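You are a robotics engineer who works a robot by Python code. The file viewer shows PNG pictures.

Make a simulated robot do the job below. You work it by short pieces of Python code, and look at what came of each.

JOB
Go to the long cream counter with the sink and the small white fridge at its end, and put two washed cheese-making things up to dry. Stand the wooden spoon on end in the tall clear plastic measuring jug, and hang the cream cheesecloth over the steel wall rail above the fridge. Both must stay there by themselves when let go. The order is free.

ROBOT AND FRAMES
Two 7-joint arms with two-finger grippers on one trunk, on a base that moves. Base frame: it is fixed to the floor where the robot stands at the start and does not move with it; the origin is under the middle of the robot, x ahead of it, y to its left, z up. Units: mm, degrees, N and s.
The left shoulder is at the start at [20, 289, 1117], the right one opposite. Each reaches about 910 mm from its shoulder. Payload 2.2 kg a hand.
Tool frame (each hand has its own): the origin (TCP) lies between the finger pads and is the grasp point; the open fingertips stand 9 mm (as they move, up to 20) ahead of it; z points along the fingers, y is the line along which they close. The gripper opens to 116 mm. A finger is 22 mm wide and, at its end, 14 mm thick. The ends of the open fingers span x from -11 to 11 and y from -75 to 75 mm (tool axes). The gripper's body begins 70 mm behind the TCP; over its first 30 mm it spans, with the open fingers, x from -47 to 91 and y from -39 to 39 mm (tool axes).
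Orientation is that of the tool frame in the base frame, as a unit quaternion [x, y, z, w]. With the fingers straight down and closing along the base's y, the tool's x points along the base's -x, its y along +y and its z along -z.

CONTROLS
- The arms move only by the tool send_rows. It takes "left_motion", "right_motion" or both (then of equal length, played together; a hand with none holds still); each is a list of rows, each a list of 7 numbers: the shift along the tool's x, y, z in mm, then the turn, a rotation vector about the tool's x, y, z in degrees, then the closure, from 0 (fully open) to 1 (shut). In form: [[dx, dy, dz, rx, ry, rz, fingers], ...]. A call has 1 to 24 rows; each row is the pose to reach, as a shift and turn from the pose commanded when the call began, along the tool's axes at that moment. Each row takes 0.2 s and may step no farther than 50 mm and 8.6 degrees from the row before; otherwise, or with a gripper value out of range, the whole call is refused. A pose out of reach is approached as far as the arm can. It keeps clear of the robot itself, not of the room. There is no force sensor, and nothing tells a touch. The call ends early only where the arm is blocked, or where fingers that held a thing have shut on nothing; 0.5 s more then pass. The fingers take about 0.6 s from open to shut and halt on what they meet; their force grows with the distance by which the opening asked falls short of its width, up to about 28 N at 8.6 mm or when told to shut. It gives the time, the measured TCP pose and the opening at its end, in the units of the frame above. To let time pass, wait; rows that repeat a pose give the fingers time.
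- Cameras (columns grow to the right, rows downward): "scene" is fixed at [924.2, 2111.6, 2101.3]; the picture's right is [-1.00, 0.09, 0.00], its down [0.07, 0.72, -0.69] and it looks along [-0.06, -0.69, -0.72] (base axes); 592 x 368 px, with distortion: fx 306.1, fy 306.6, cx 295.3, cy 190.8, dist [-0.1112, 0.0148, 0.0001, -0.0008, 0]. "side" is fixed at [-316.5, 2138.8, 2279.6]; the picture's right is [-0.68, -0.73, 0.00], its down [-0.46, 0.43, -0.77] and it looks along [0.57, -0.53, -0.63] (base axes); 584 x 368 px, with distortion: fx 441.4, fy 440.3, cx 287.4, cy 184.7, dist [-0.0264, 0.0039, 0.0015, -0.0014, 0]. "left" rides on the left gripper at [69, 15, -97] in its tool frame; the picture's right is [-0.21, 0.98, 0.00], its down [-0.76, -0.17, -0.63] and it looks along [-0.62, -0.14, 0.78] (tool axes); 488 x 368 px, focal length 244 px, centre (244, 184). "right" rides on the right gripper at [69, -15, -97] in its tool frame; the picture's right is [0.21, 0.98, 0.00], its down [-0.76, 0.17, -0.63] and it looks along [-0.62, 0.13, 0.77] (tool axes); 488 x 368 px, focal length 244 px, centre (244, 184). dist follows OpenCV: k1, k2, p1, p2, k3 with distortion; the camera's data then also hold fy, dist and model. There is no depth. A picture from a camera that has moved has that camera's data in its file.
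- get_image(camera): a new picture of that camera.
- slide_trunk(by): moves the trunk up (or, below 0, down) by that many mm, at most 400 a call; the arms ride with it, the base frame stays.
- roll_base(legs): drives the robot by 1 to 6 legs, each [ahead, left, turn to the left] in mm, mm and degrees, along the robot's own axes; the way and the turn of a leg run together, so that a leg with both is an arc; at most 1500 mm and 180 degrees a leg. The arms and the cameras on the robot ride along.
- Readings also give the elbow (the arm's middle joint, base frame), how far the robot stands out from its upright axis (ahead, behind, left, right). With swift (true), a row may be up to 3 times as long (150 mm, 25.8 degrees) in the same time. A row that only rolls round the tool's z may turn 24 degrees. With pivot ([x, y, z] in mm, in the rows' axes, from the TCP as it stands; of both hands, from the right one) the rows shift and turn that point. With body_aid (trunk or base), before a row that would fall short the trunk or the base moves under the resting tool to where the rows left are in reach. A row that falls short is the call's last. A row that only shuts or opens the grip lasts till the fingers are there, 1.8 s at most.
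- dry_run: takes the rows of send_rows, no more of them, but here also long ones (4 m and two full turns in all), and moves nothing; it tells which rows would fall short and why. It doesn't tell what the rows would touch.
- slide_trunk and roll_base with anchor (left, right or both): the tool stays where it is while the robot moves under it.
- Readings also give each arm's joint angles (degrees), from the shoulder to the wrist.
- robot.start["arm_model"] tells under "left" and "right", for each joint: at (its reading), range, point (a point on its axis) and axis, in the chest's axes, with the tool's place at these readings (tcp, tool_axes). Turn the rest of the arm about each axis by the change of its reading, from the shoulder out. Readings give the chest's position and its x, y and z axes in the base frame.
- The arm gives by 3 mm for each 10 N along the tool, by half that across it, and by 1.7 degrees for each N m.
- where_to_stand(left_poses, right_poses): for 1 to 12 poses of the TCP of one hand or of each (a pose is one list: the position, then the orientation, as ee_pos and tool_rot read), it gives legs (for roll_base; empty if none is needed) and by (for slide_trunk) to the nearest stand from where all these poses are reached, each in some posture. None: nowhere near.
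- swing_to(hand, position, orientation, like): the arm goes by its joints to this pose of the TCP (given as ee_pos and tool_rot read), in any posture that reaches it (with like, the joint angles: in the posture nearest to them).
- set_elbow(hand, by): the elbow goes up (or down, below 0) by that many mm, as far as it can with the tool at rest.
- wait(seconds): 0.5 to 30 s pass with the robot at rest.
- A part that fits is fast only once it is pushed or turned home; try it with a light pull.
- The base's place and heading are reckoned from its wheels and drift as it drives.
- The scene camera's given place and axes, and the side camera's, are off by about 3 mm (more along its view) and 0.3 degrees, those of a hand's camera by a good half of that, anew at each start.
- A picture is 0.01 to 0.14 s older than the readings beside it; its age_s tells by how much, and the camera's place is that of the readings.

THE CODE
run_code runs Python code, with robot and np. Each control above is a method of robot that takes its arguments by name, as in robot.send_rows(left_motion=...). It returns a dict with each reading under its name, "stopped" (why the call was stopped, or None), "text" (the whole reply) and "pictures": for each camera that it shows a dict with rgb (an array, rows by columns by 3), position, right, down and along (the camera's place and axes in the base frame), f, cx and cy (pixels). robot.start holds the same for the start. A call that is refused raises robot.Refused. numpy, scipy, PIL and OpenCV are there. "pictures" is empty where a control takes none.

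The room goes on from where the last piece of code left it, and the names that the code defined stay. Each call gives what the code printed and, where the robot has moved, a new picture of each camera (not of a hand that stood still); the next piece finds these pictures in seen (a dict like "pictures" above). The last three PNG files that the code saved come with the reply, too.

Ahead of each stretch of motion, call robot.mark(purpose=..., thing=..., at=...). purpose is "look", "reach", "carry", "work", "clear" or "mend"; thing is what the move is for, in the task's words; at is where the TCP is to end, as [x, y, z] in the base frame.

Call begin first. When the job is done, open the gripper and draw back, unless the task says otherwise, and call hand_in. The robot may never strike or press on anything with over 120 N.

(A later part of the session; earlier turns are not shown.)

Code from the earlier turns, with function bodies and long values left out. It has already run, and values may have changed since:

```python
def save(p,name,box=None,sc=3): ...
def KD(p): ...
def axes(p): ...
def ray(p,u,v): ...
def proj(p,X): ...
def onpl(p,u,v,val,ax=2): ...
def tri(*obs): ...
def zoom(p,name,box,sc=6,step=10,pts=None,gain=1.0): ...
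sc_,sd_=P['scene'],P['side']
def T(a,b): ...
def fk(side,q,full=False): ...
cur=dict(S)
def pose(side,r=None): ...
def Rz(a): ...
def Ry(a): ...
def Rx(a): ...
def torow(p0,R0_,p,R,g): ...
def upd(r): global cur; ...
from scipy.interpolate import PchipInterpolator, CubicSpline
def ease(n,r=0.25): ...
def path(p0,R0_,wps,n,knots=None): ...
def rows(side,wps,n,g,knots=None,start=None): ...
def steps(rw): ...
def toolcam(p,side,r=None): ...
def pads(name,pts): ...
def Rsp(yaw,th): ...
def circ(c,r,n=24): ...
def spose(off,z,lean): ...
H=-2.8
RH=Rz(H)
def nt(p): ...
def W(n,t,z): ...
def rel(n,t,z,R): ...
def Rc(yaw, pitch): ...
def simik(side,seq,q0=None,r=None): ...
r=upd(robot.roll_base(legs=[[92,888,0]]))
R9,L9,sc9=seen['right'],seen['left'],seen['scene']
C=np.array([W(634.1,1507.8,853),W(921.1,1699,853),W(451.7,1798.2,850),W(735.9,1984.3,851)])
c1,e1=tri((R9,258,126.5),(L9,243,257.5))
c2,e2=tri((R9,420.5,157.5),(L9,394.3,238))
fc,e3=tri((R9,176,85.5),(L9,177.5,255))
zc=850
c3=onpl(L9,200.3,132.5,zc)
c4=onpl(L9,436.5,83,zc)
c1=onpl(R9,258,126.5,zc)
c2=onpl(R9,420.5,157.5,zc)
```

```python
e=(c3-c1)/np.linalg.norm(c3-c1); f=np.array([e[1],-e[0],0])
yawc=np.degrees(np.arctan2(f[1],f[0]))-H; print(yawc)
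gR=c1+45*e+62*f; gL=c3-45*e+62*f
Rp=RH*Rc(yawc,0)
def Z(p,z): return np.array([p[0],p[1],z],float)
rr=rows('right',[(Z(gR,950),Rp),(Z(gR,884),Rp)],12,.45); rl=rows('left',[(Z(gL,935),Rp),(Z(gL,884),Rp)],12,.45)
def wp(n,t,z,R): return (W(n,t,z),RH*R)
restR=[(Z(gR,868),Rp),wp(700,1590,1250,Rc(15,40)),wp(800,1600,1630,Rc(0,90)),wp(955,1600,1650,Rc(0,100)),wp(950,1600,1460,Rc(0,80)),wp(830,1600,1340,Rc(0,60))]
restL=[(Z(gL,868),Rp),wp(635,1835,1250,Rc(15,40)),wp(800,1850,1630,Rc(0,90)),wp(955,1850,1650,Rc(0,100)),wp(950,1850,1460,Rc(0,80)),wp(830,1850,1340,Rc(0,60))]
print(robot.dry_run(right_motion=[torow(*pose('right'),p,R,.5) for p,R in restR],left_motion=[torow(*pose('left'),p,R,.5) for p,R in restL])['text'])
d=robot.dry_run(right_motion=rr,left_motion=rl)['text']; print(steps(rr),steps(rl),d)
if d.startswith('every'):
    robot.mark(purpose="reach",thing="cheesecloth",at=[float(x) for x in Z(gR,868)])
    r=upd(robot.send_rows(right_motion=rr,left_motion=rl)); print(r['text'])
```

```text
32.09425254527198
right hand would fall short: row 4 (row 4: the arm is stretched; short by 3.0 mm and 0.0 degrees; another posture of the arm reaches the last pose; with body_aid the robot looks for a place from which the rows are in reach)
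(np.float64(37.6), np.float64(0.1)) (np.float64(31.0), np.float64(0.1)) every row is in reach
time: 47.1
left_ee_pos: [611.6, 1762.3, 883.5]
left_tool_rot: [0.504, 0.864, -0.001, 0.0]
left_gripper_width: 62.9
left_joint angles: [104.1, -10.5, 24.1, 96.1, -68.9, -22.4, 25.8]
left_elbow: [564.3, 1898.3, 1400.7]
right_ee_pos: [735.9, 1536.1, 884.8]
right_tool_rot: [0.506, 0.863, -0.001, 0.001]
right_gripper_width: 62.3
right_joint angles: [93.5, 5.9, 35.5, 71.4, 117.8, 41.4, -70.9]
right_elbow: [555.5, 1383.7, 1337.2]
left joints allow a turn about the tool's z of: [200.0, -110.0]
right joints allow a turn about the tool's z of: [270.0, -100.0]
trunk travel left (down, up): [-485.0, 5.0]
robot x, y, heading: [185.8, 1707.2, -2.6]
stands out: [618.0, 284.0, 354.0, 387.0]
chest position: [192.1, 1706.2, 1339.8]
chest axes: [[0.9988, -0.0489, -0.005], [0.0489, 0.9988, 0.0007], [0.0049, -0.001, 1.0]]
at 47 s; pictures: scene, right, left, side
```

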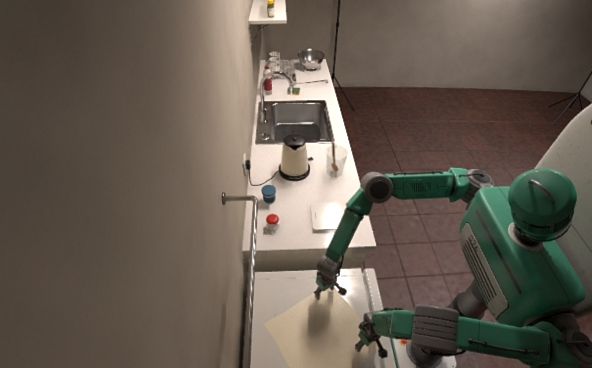

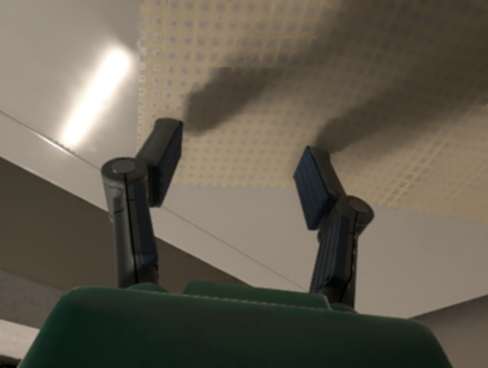

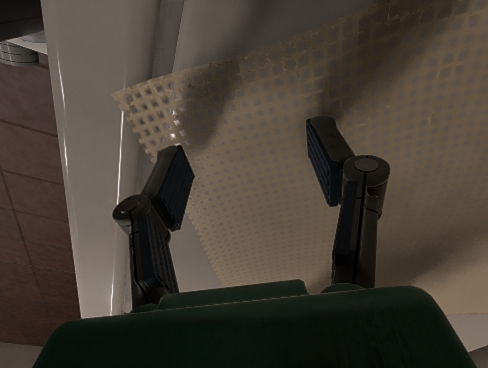

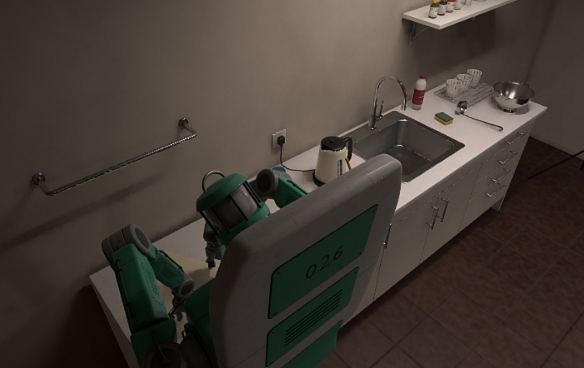

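```python
R10,L10=seen['right'],seen['left']
print(tri((L10,111,93),(L9,200.3,132.5)))
cmdR=(Z(gR,884),Rp); cmdL=(Z(gL,884),Rp)
def both(wR,wL,n,g,knots=None,go=True):
    global cmdR,cmdL
    rr=rows('right',wR,n,g,knots,cmdR); rl=rows('left',wL,n,g,knots,cmdL)
    d=robot.dry_run(right_motion=rr,left_motion=rl)['text']; print(steps(rr),steps(rl),d)
    if go and d.startswith('every'):
        r=upd(robot.send_rows(right_motion=rr,left_motion=rl)); cmdR,cmdL=wR[-1],wL[-1]; brief(r); return r
def brief(r):
    print('t',r['time'],'stopped',r['stopped'])
    for s in('right','left'): print(s,nt(r[s+'_ee_pos']),r[s+'_gripper_width'],r[s+'_joint angles'],'elbow',nt(r[s+'_elbow']))
r=both([(Z(gR,867),Rp)],[(Z(gL,867),Rp)],4,.45)
```

```text
(array([ 533.9, 1762.3,  838.4]), [0.3, 0.3])
(np.float64(5.2), np.float64(0.0)) (np.float64(5.2), np.float64(0.0)) every row is in reach
t 48.2 stopped None
right [ 661.1 1570.4  871.1] 62.3 [91.2, 5.5, 35.6, 69.0, 117.5, 41.2, -71.7] elbow [ 486.6 1409.2 1323.4]
left [ 524.  1788.7  871.2] 63.1 [102.2, -11.4, 23.0, 94.3, -69.2, -21.6, 26.0] elbow [ 472.  1918.3 1388.4]
at 48 s; pictures: scene, right, left, side
```

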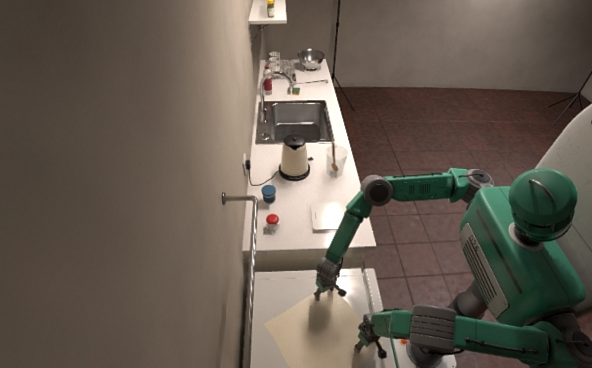

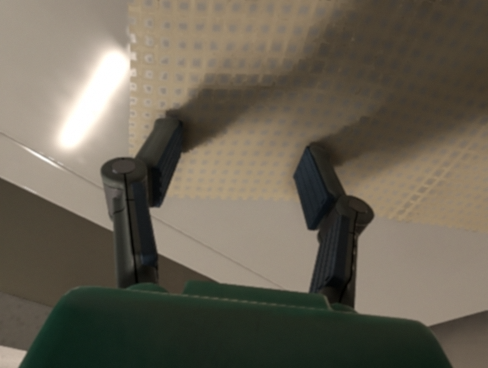

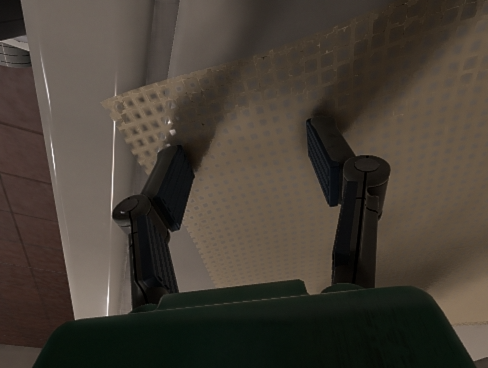

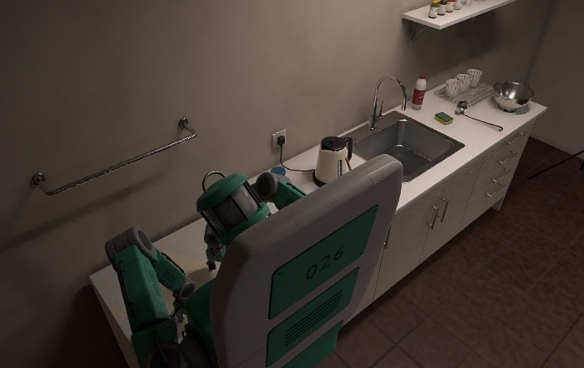

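```python
rw=[[0,0,-1,0,0,0,.6],[0,0,-1.3,0,0,0,.8],[0,0,-1.3,0,0,0,1.0]]
r=upd(robot.send_rows(right_motion=rw,left_motion=rw)); brief(r)
cmdR=(Z(gR,868.3),Rp); cmdL=(Z(gL,868.3),Rp)
def pic(c): return robot.get_image(camera=c)['pictures'][c]
zoom(pic('right'),'a.png',(100,20,400,300),3.5,20,gain=1.6)
zoom(pic('left'),'b.png',(100,20,400,300),3.5,20,gain=2)
```

```text
t 58.5 stopped None
right [ 661.5 1570.8  871.3] 2.2 [91.1, 5.7, 36.0, 69.0, 117.5, 41.4, -72.3] elbow [ 486.3 1410.  1321.9]
left [ 523.9 1788.4  871.6] 3.6 [102.3, -11.6, 22.9, 94.4, -69.1, -21.5, 26.0] elbow [ 473.1 1918.  1389.1]
at 59 s; pictures: scene, right, left, side, a.png, b.png
```

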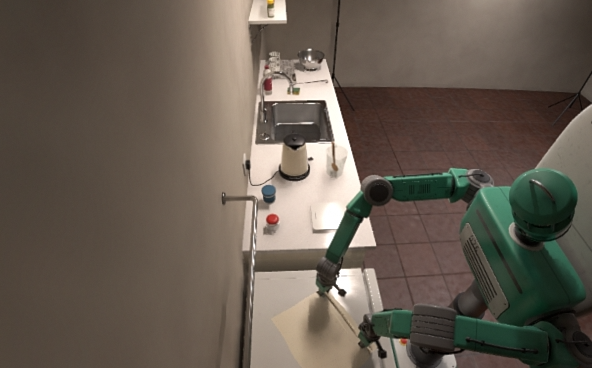

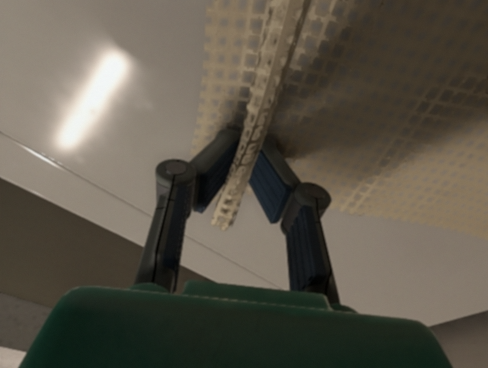

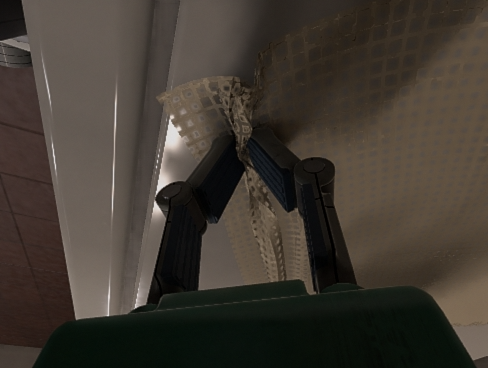

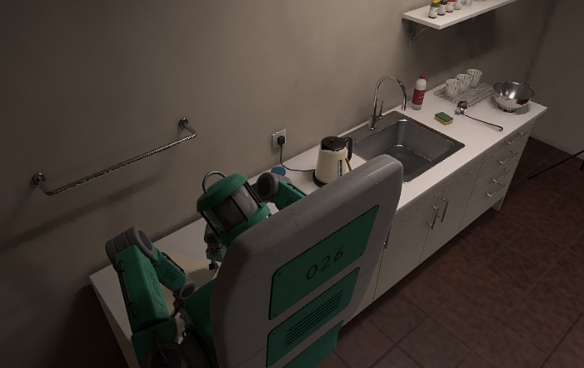

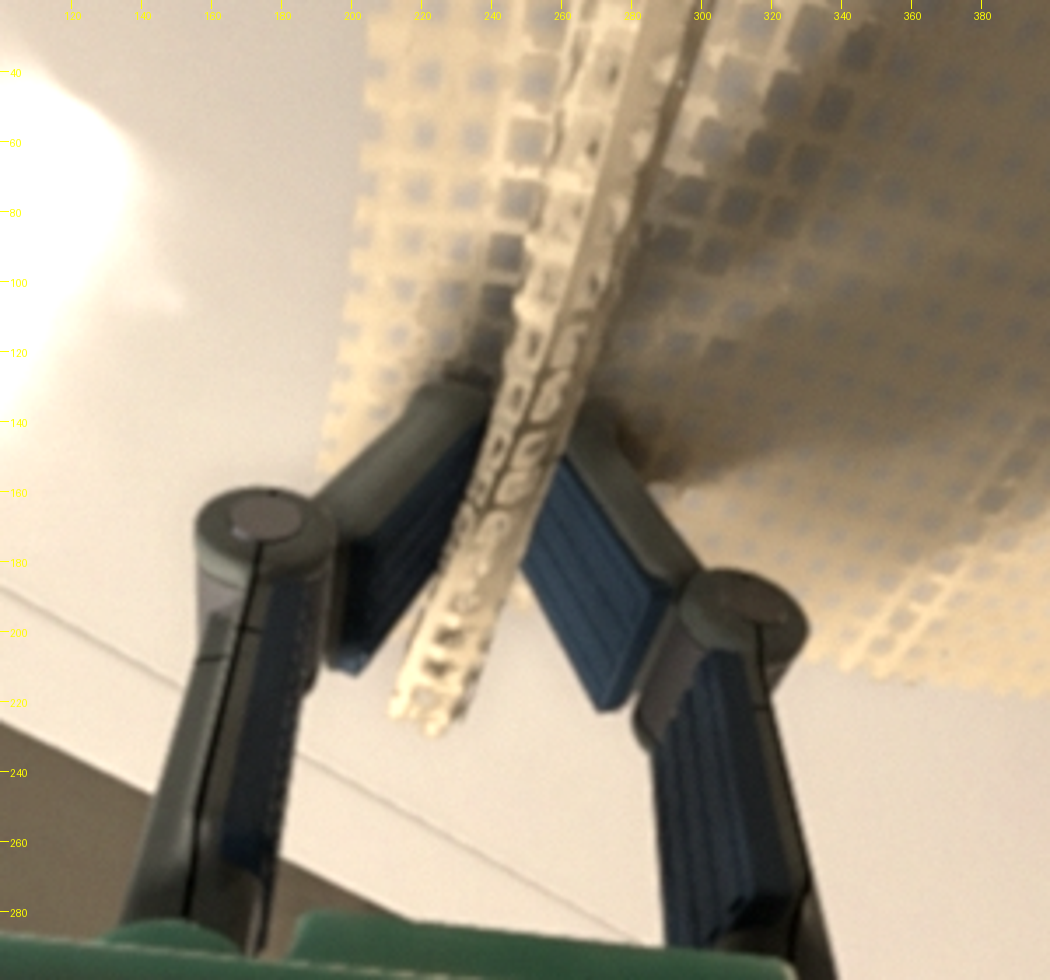

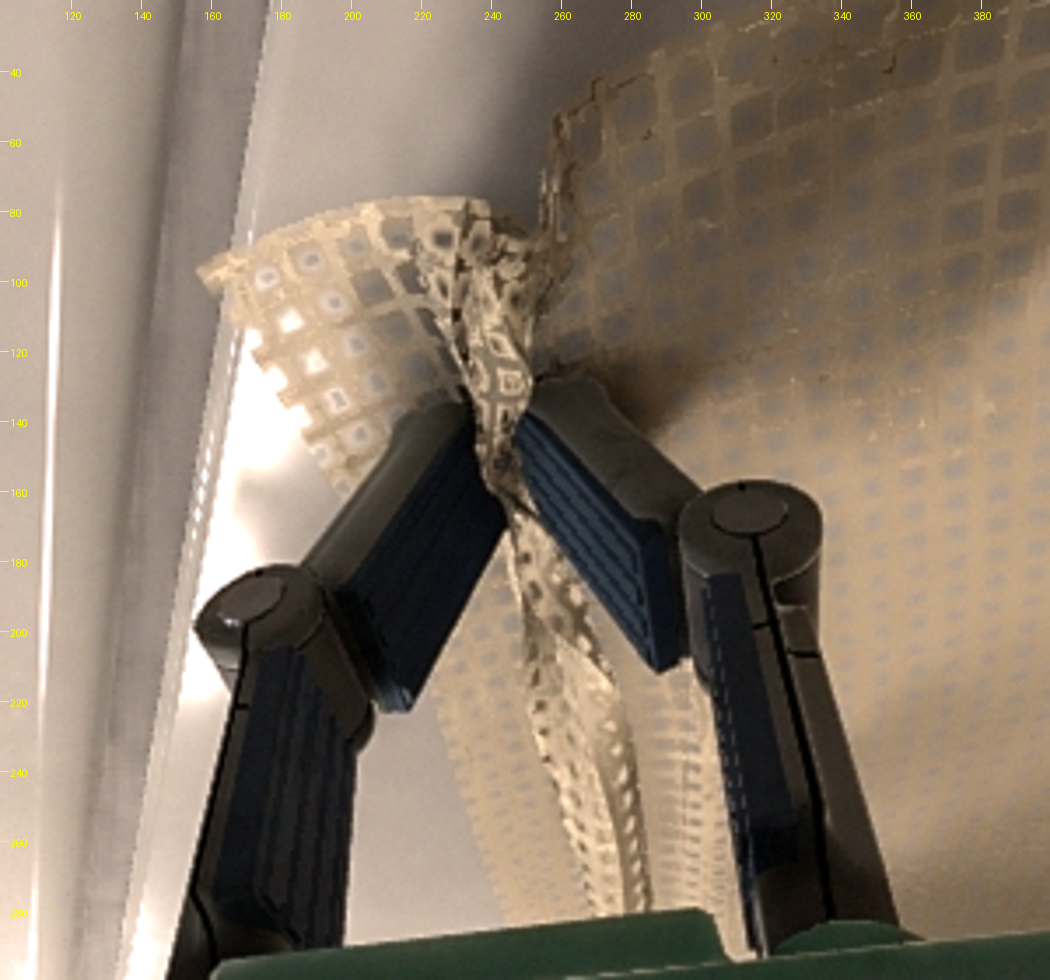

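```python
def hands(s):
    n,t,z,yaw,pitch,sep=s; R=RH*Rc(yaw,pitch); d=(RH*Rz(yaw)).apply([0,sep/2,0]); m=W(n,t,z)
    return (m-d,R),(m+d,R)
m0=nt((gR+gL)/2); state=np.array([m0[0],m0[1],868.3,yawc,0,np.linalg.norm(gR-gL)]); print(state)
def plan2(wps,knots,n,r=.2):
    k=np.array(knots,float)/knots[-1]; return PchipInterpolator(k,np.array([state]+wps,float))(np.clip(ease(n,r),0,1))
def rows2(ss,g):
    a,b=hands(state); gs=g if hasattr(g,'__len__') else [g]*len(ss)
    return [torow(*a,*hands(s)[0],x) for s,x in zip(ss,gs)],[torow(*b,*hands(s)[1],x) for s,x in zip(ss,gs)]
def run2(ss,g,dry=True):
    global state
    rr,rl=rows2(ss,g)
    if dry:
        d=robot.dry_run(right_motion=rr,left_motion=rl)['text']; print(steps(rr),steps(rl),d)
        if not d.startswith('every'): return None
    r=upd(robot.send_rows(right_motion=rr,left_motion=rl)); state=np.array(ss[-1]); brief(r); return r
robot.mark(purpose="carry",thing="cheesecloth",at=[float(x) for x in W(820,1600,1350)])
ss=plan2([[594,1680,905,yawc,0,253],[665,1715,1130,25,22,248],[740,1725,1400,8,62,248],[820,1725,1625,0,97,248]],[0,1.6,8.5,16,22],24)
r=run2(ss,1.0)
```

```text
[ 591.8 1679.2  868.3   32.1    0.   256.3]
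(np.float64(41.7), np.float64(6.8)) (np.float64(43.8), np.float64(6.8)) every row is in reach
t 65.1 stopped None
right [ 820.7 1602.5 1624.3] 2.2 [145.1, 9.1, 45.4, 79.1, 40.3, 44.6, 19.9] elbow [ 348.6 1390.9 1627.5]
left [ 817.9 1848.3 1624.3] 2.8 [154.6, -0.7, 24.9, 81.5, -139.5, -33.9, 41.3] elbow [ 307.3 1986.1 1659.5]
at 65 s; pictures: scene, right, left, side
```

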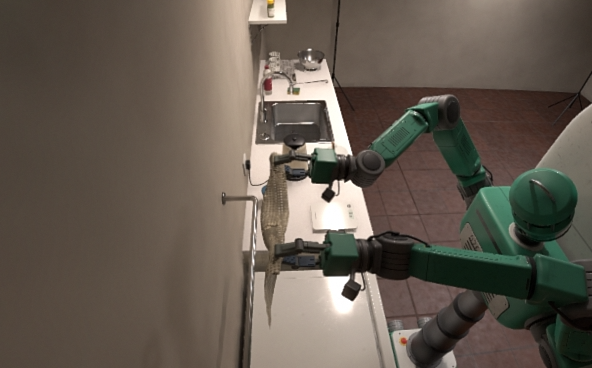

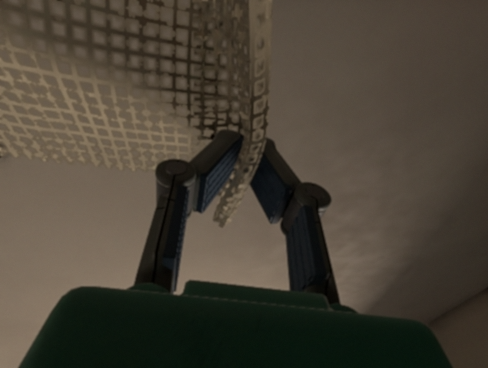

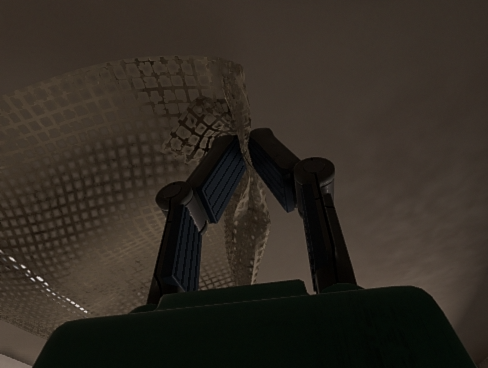

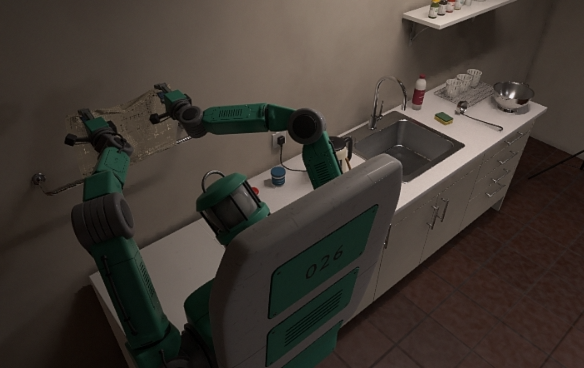

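```python
s11,d11,L11,R11=seen['scene'],seen['side'],seen['left'],seen['right']
def tips():
    return np.array([pose(s)[0]+pose(s)[1].apply([0,0,19]) for s in('right','left')])
rail=np.array([W(914,t,1352) for t in np.linspace(1460,2015,12)])
zoom(s11,'a.png',(215,135,345,340),6,10,pts=np.r_[tips(),rail],gain=1.3)
zoom(d11,'b.png',(20,65,220,205),6,10,pts=np.r_[tips(),rail],gain=2.2)
zoom(L11,'c.png',(0,30,320,368),3.4,20,pts=rail[:8],gain=3)
```

```text
at 65 s; pictures: a.png, b.png, c.png
```

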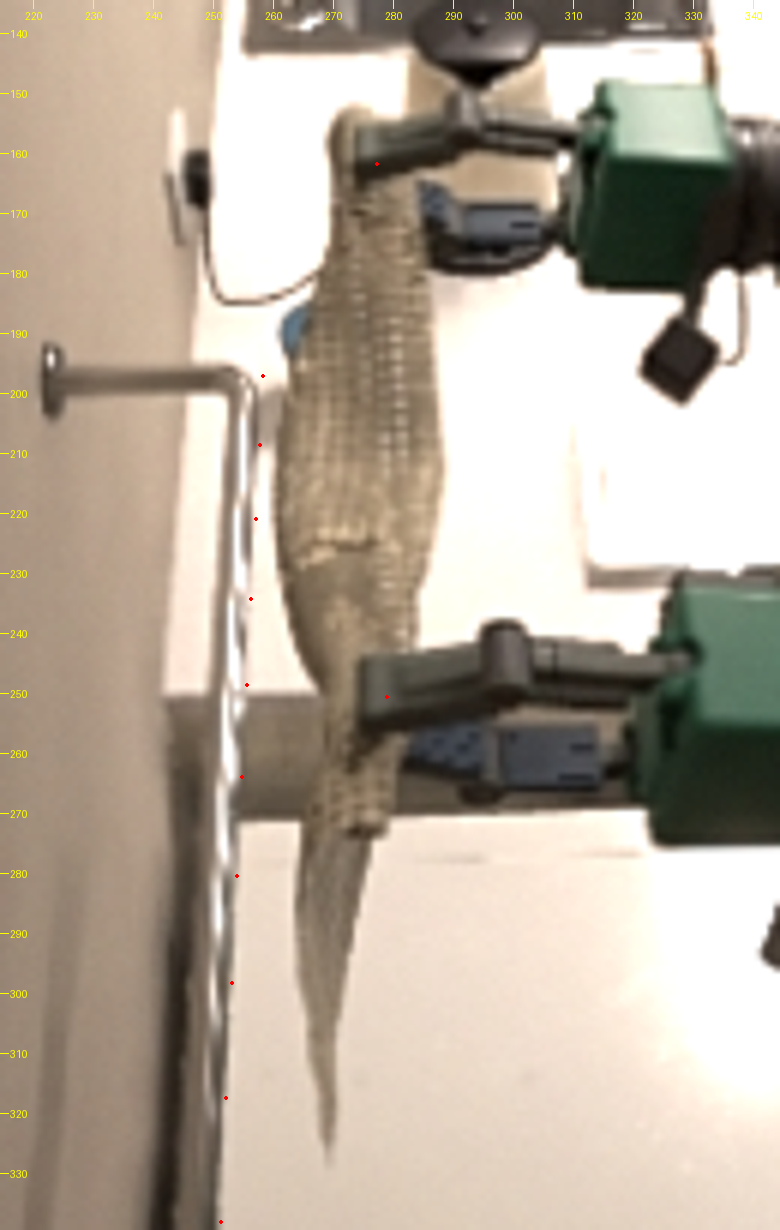

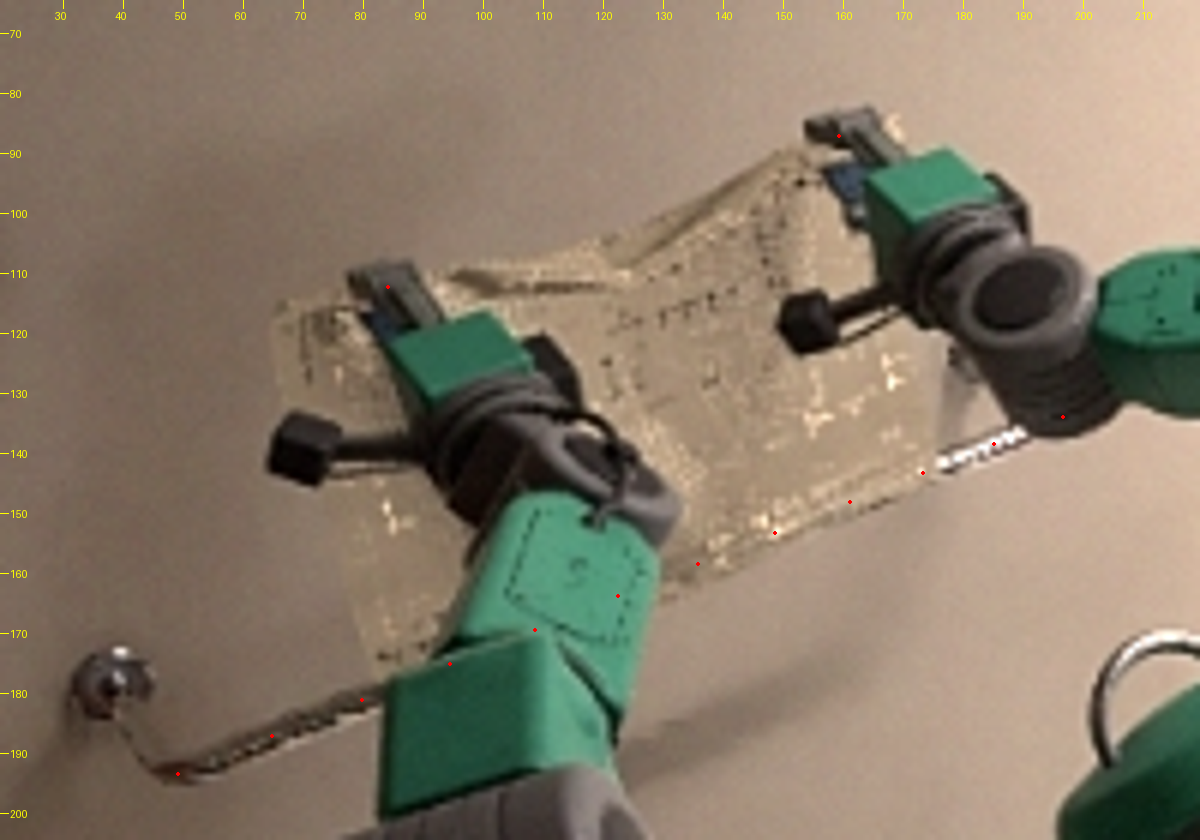

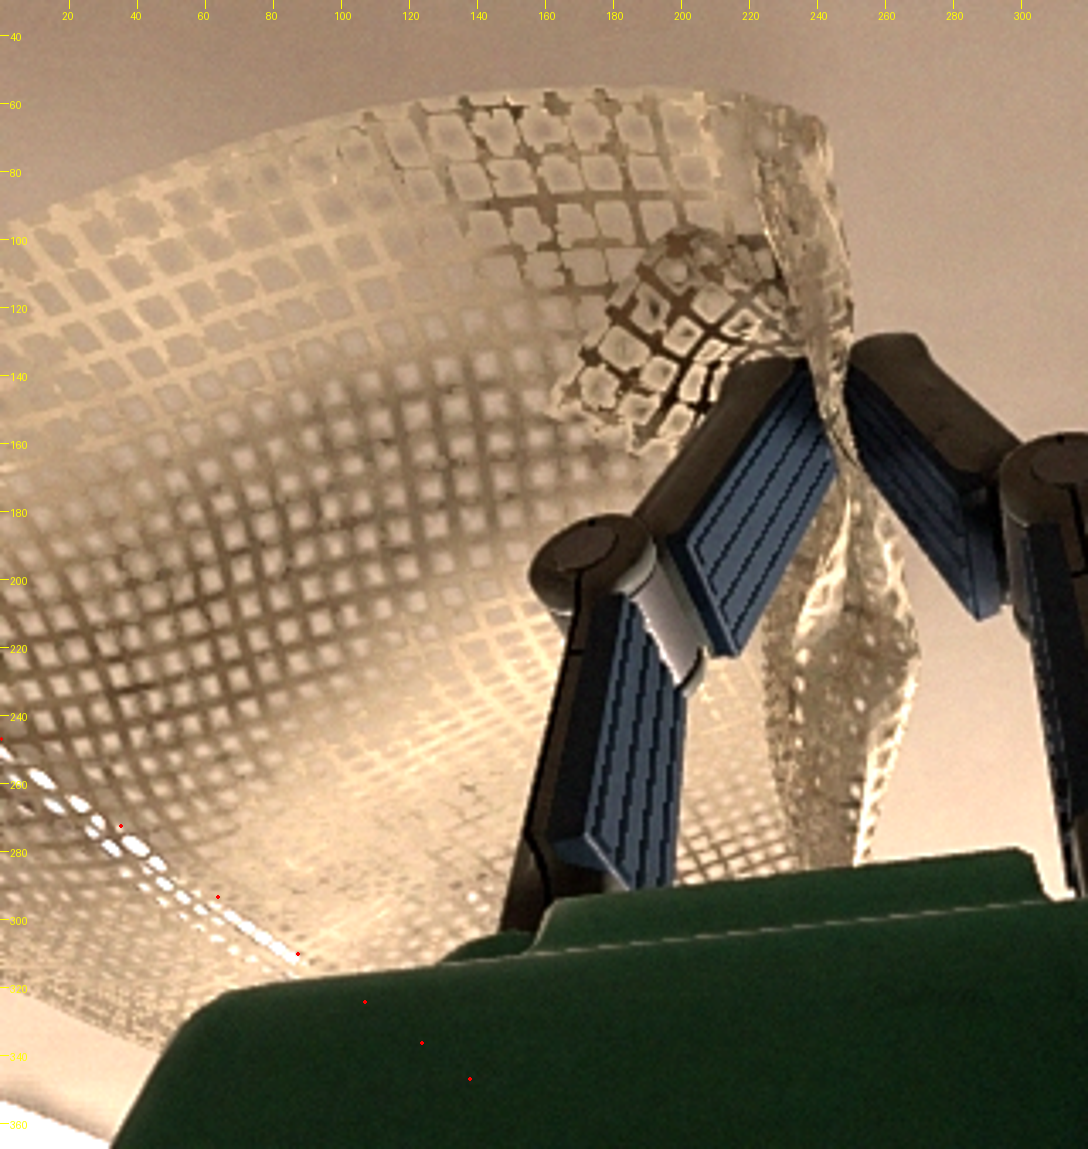

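```python
def Tn(a,b): X,e_=T(a,b); return nt(X),e_
print('left low corner',Tn((269.2,328),(81.5,178)))
print('right low corner',Tn((283,228),(176,145)))
print('tips seen',Tn((273.5,162),(157.5,88)),Tn((274.5,251),(82,113)),'true',nt(tips()))
def onn(p,u,v,n):
    o,d=ray(p,u,v); o=nt(o); d=nt(d); return o+d*(n-o[0])/d[0]
for n in (820,850,880): print(n,[onn(d11,*q,n) for q in [(176,145),(150,155.5),(132,165)]],[onn(L11,*q,n-7) for q in [(0,318),(48,338)]])
print('rail fixed',nt([997.6,1412.4,1344.7]),nt([1023.1,1966.6,1345]), onn(L11,35,281,914))
ss=plan2([[845,1725,1650,0,100,248],[945,1725,1652,0,103,248]],[0,1,3],8)
print(robot.dry_run(right_motion=rows2(ss,1.)[0],left_motion=rows2(ss,1.)[1])['text'])
```

```text
left low corner (array([ 868.5, 1909.7, 1393.9]), [3.8, 3.8])
right low corner (array([ 834.7, 1597.4, 1386.1]), [15.3, 15.3])
tips seen (array([ 848.2, 1604. , 1623.6]), [3.1, 3.1]) (array([ 844.7, 1850.5, 1624.1]), [2.9, 2.9]) true [[ 839.6 1602.5 1626.6]
 [ 836.7 1848.3 1626.7]]
820 [array([ 820. , 1592. , 1406.5]), array([ 820. , 1691.5, 1406.8]), array([ 820. , 1758.8, 1398.7])] [array([ 813. , 1785.3, 1444.3]), array([ 813., 1747., 1449.])]
850 [array([ 850. , 1579.3, 1385.4]), array([ 850. , 1681.1, 1385.7]), array([ 850. , 1750.1, 1377.4])] [array([ 843. , 1742.5, 1384.9]), array([ 843. , 1691.7, 1391.1])]
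880 [array([ 880. , 1566.5, 1364.3]), array([ 880. , 1670.8, 1364.6]), array([ 880. , 1741.3, 1356.1])] [array([ 873. , 1699.8, 1325.5]), array([ 873. , 1636.4, 1333.3])]
rail fixed [ 927.4 1459.4 1344.7] [ 925.8 2014.2 1345. ] [ 914.  1698.  1340.5]
every row is in reach
at 66 s; pictures: scene, side
```

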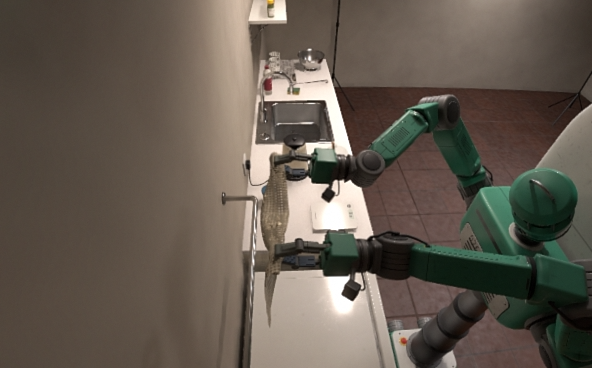

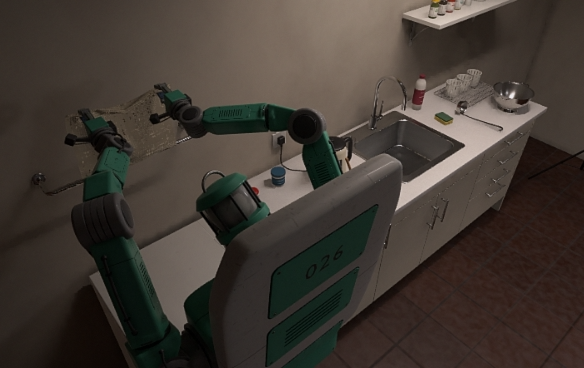

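```python
ss=plan2([[885,1725,1640,0,100,248],[944,1725,1632,0,100,248],[948,1725,1580,0,95,248],[942,1725,1455,0,78,248]],[0,3.5,8,11.5,18],19)
r=run2(ss,1.0)
```

```text
(np.float64(22.0), np.float64(3.1)) (np.float64(22.0), np.float64(3.1)) every row is in reach
t 70.5 stopped None
right [ 942.5 1602.7 1453.8] 2.2 [123.8, 1.5, 42.8, 53.2, 63.2, 31.7, -3.0] elbow [ 433.2 1440.6 1526.1]
left [ 940.7 1849.4 1458.1] 2.1 [131.3, -7.0, 16.8, 55.8, -104.4, -18.1, 10.1] elbow [ 413.6 1949.1 1557.3]
at 71 s; pictures: scene, right, left, side
```

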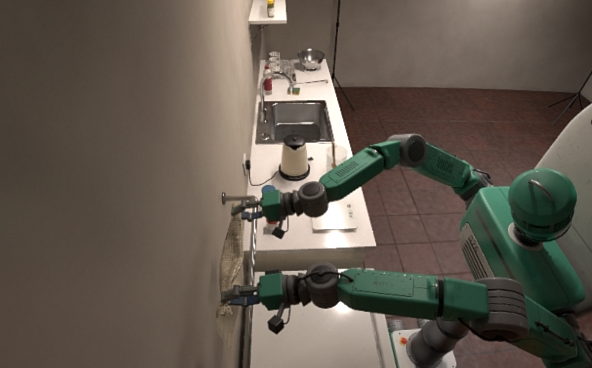

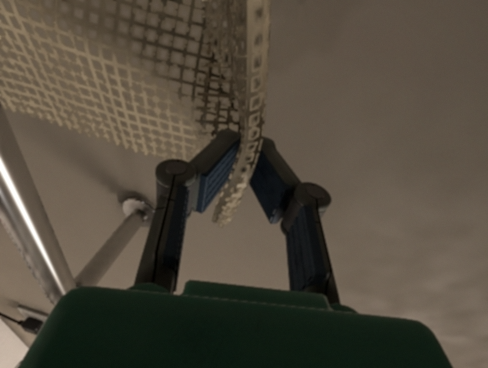

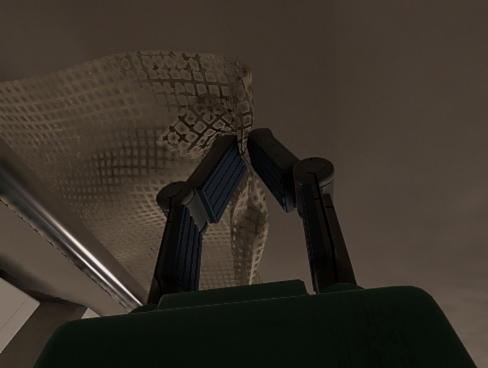

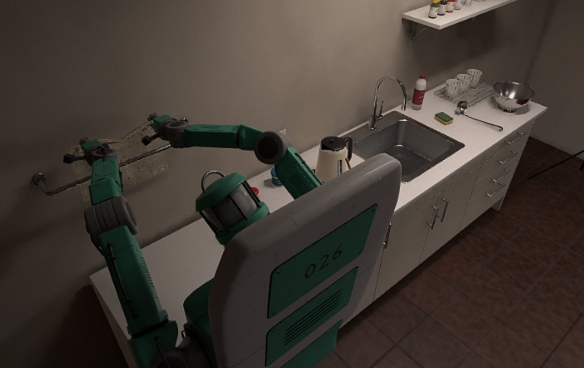

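```python
R12,L12=seen['right'],seen['left']
RAIL=np.array([918.5,1348])
def tipstate(dn,dz,pitch):
    a=np.radians(pitch); return [RAIL[0]+dn-19*np.sin(a),1725,RAIL[1]+dz+19*np.cos(a),0,pitch,250]
ss=plan2([tipstate(0,80,70),tipstate(-48,55,64),tipstate(-70,5,58),tipstate(-54,-42,55)],[0,5,10.5,16,21],13)
robot.mark(purpose="carry",thing="cheesecloth",at=[float(x) for x in hands(ss[-1])[0][0]])
r=run2(ss,1.0)
```

```text
(np.float64(19.4), np.float64(2.9)) (np.float64(19.4), np.float64(2.9)) every row is in reach
t 74.7 stopped None
right [ 848.8 1600.2 1316.9] 2.2 [127.1, 8.1, 43.7, 77.4, 76.8, 39.8, -6.9] elbow [ 426.9 1397.9 1541.9]
left [ 846.4 1850.  1316.7] 2.1 [136.7, -2.7, 21.6, 79.9, -87.9, -21.7, -3.0] elbow [ 392.2 1973.7 1587.5]
at 75 s; pictures: scene, right, left, side
```

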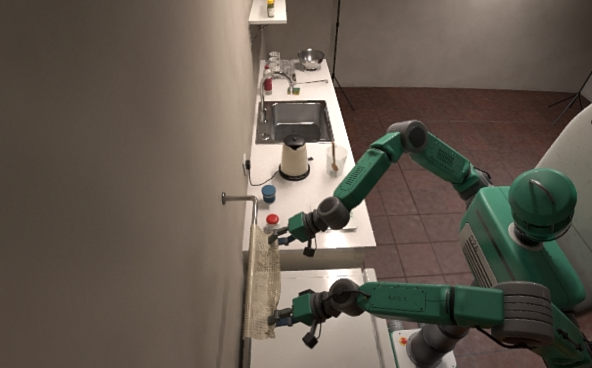

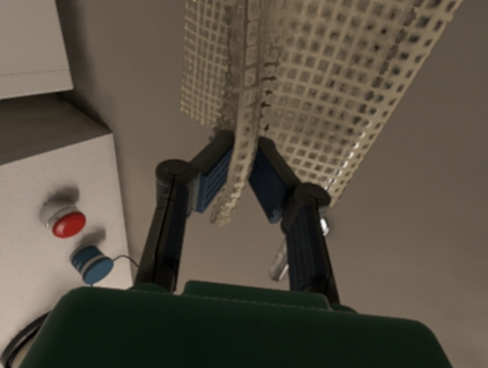

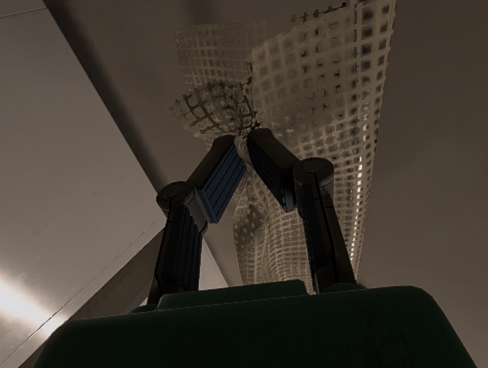

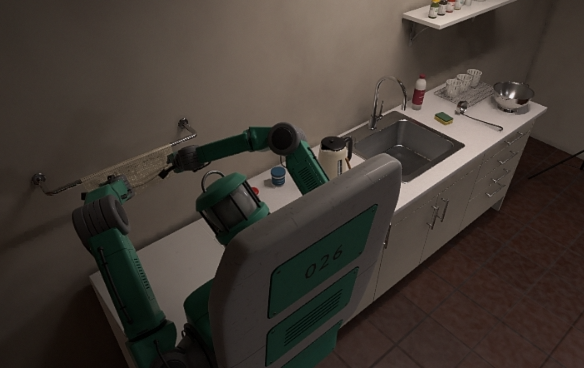

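```python
R13,L13,d13=seen['right'],seen['left'],seen['side']
for n in (920,930,945):
    print(n,'R corner',onn(R13,180,112,n),'R edge',onn(R13,186,0,n),'L corner',onn(L13,175,30,n),'L edge',onn(L13,185,88,n))
zoom(d13,'b.png',(60,125,200,225),8,10,gain=2.2)
```

```text
920 R corner [ 920.  1567.8 1199.7] R edge [ 920.  1654.2 1199.4] L corner [ 920.  1906.7 1214.3] L edge [ 920.  1863.3 1201.7]
930 R corner [ 930.  1561.3 1189.8] R edge [ 930.  1653.1 1189.4] L corner [ 930.  1905.7 1202.5] L edge [ 930.  1859.2 1189. ]
945 R corner [ 945.  1551.6 1174.8] R edge [ 945.  1651.5 1174.4] L corner [ 945.  1904.2 1184.8] L edge [ 945.  1853.1 1170. ]
at 75 s; pictures: b.png
```

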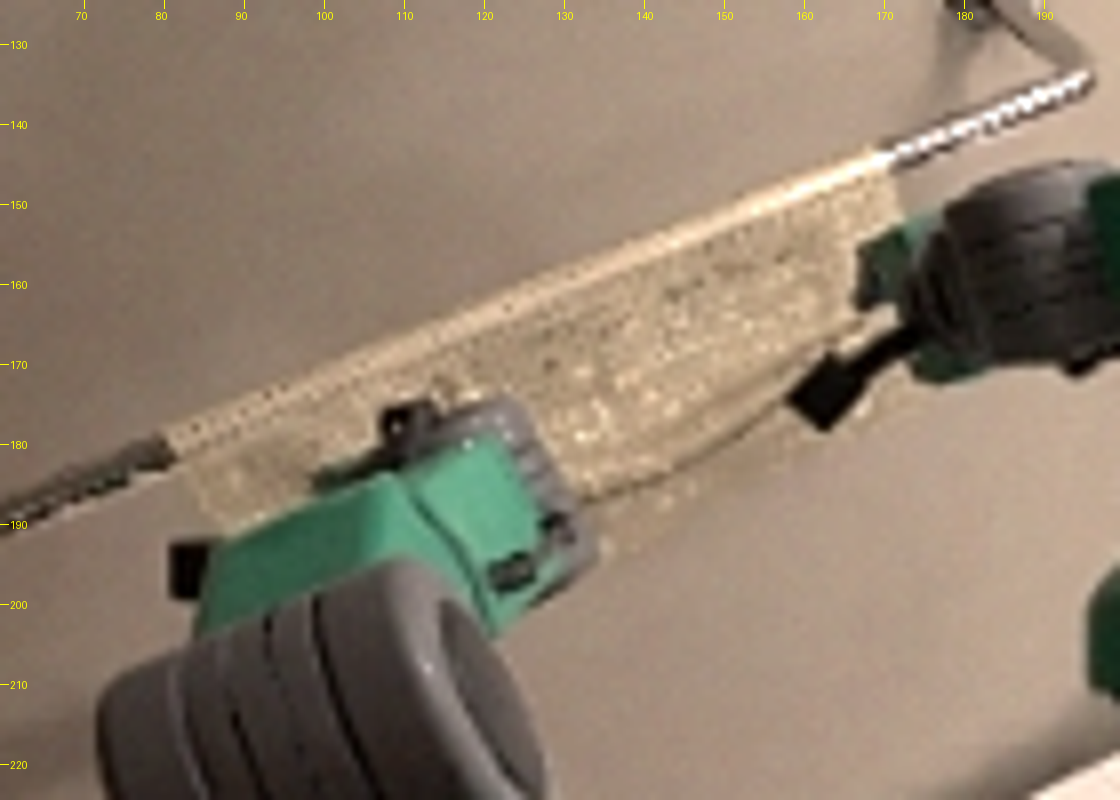

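```python
endp=hands(state)[0][0]+hands(state)[0][1].apply([0,-40,-170])
robot.mark(purpose="clear",thing="cheesecloth",at=[float(x) for x in endp])
rw=[[0,0,0,0,0,0,.55],[0,-1,-5,0,0,0,.45],[0,-4,-16,0,0,0,.35],[0,-8,-34,0,0,0,.25],[0,-14,-60,0,0,0,.1],[0,-22,-92,0,0,0,0],[0,-30,-126,0,0,0,0],[0,-36,-154,0,0,0,0],[0,-40,-170,0,0,0,0]]
r=upd(robot.send_rows(right_motion=rw,left_motion=rw)); brief(r)
```

```text
t 78.2 stopped None
right [ 687.2 1599.3 1381.4] 114.6 [147.9, 16.4, 46.8, 109.7, 75.5, 49.3, 7.6] elbow [ 329.9 1343.9 1631.5]
left [ 687.9 1848.7 1380.3] 114.2 [162.5, -1.1, 24.7, 111.0, -95.4, -23.2, 14.6] elbow [ 256.9 1983.8 1682.8]
at 78 s; pictures: scene, right, left, side
```

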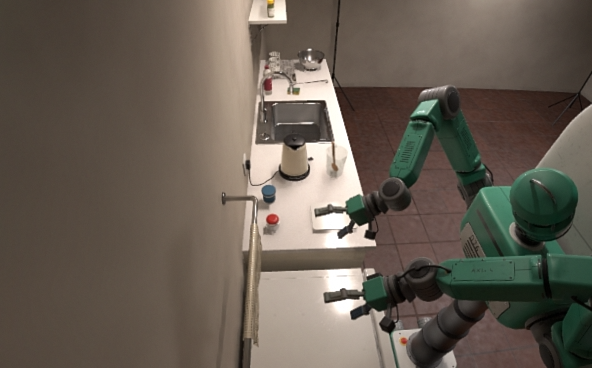

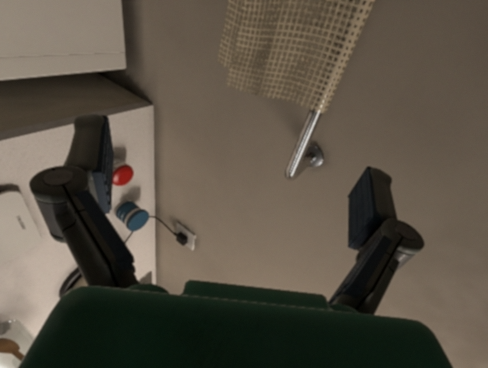

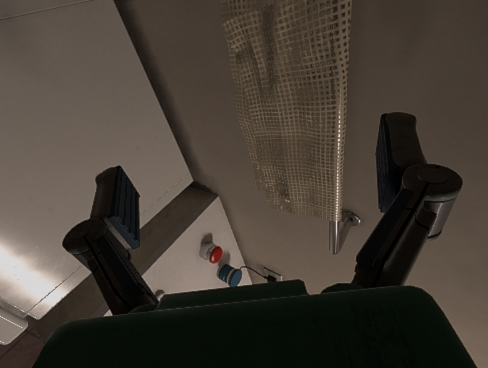

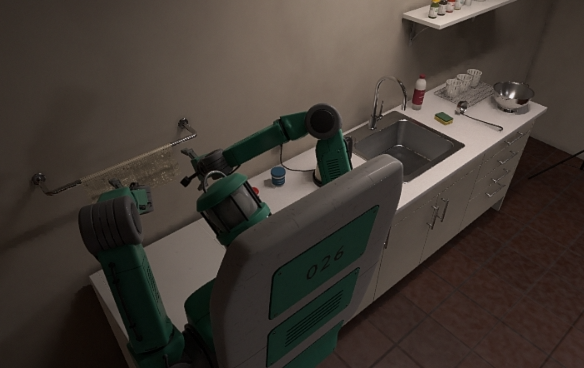

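```python
Ra=seen['right']; r=robot.wait(seconds=2); Rb=pic('right'); sb=pic('scene')
save(np.hstack([Ra['rgb'][0:200,190:400],Rb['rgb'][0:200,190:400]]),'a.png',None,3)
save(np.hstack([sc_['rgb'][40:260,235:385],sb['rgb'][40:260,235:385]]),'b.png',None,4.5)
```

```text
at 80 s; pictures: scene, side, a.png, b.png
```

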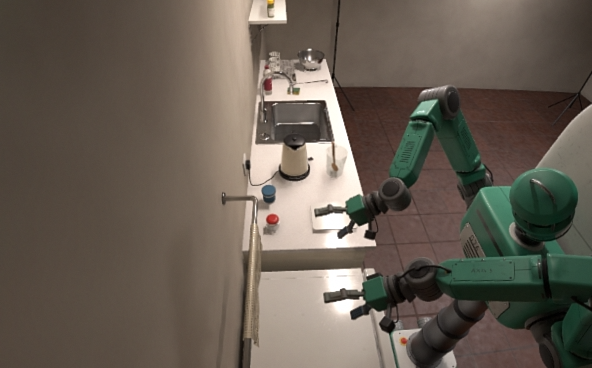

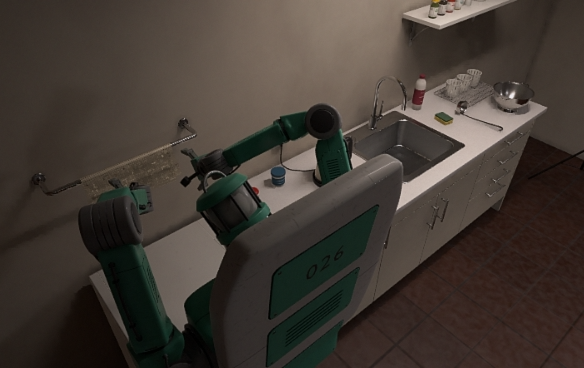

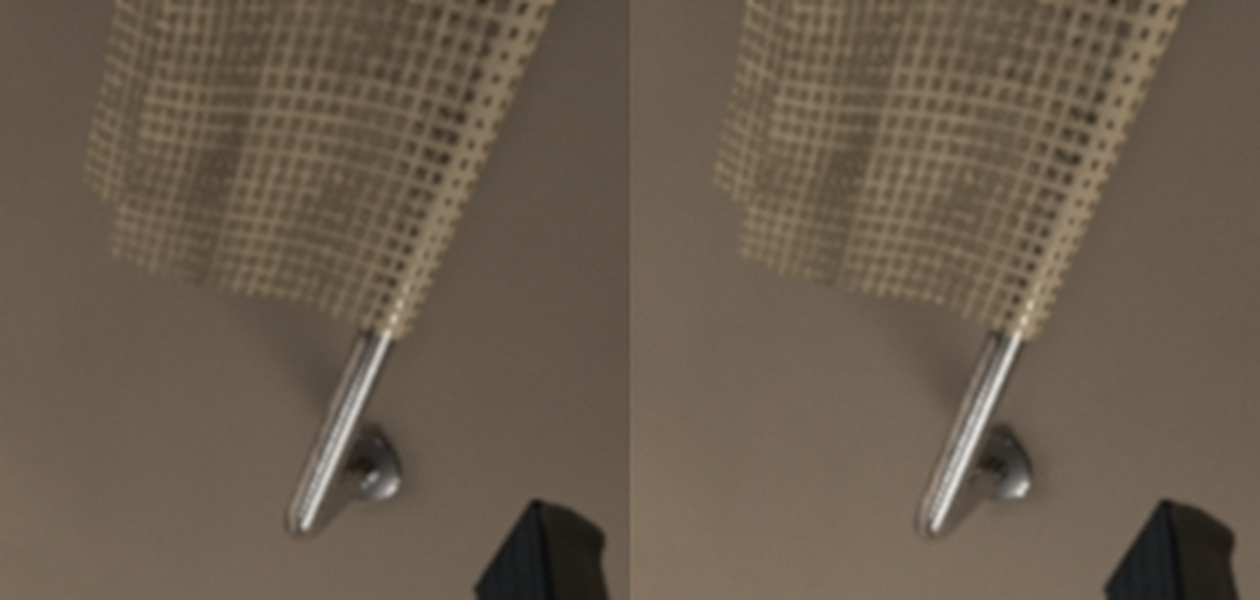

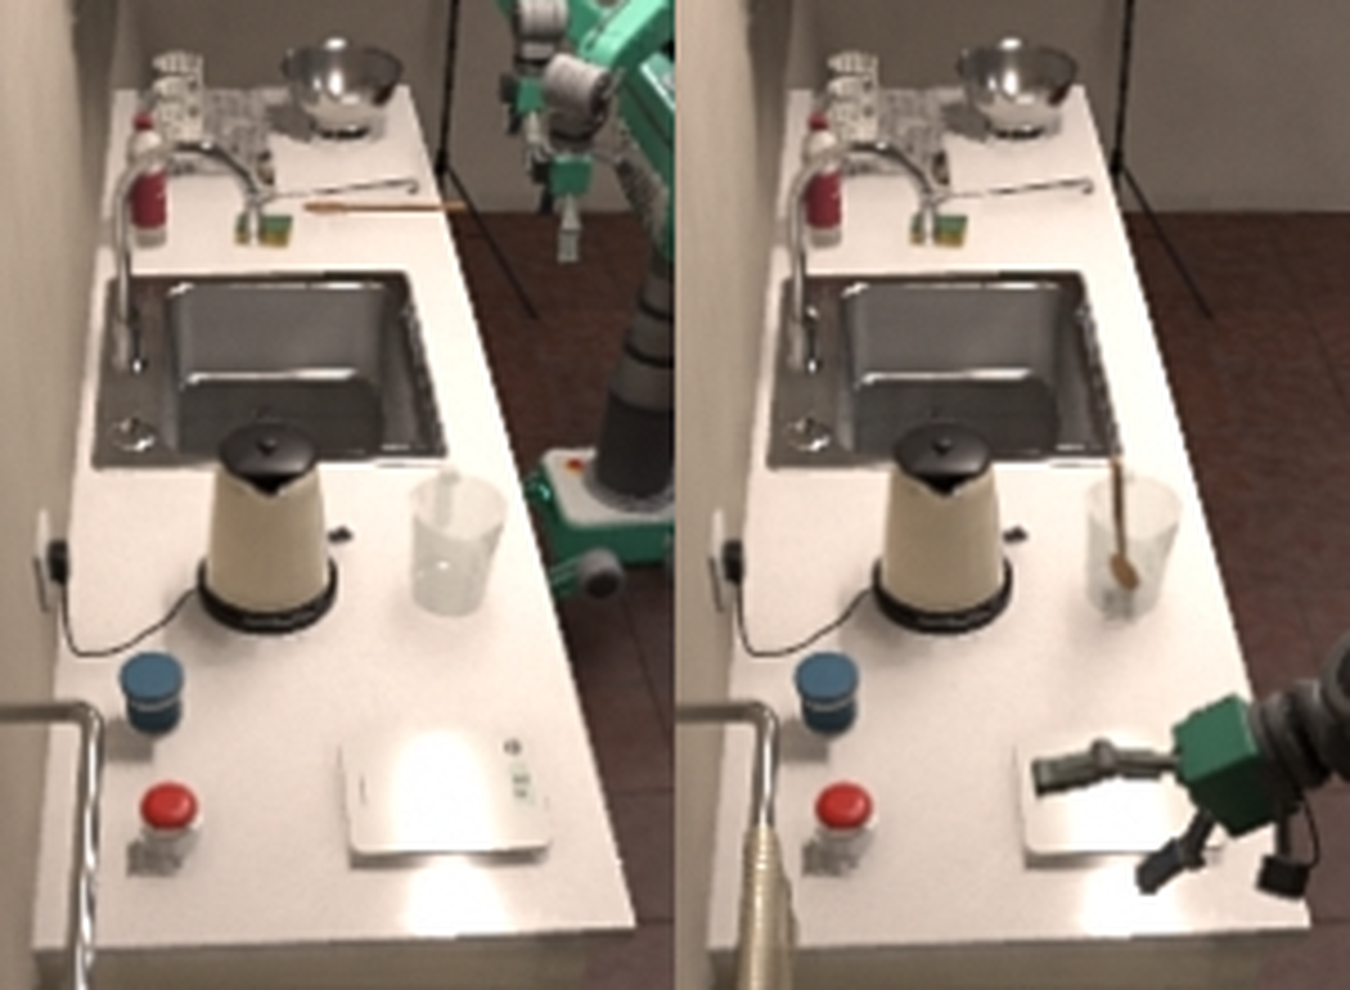

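Request:
hand_in()

```text
Handed in.
```

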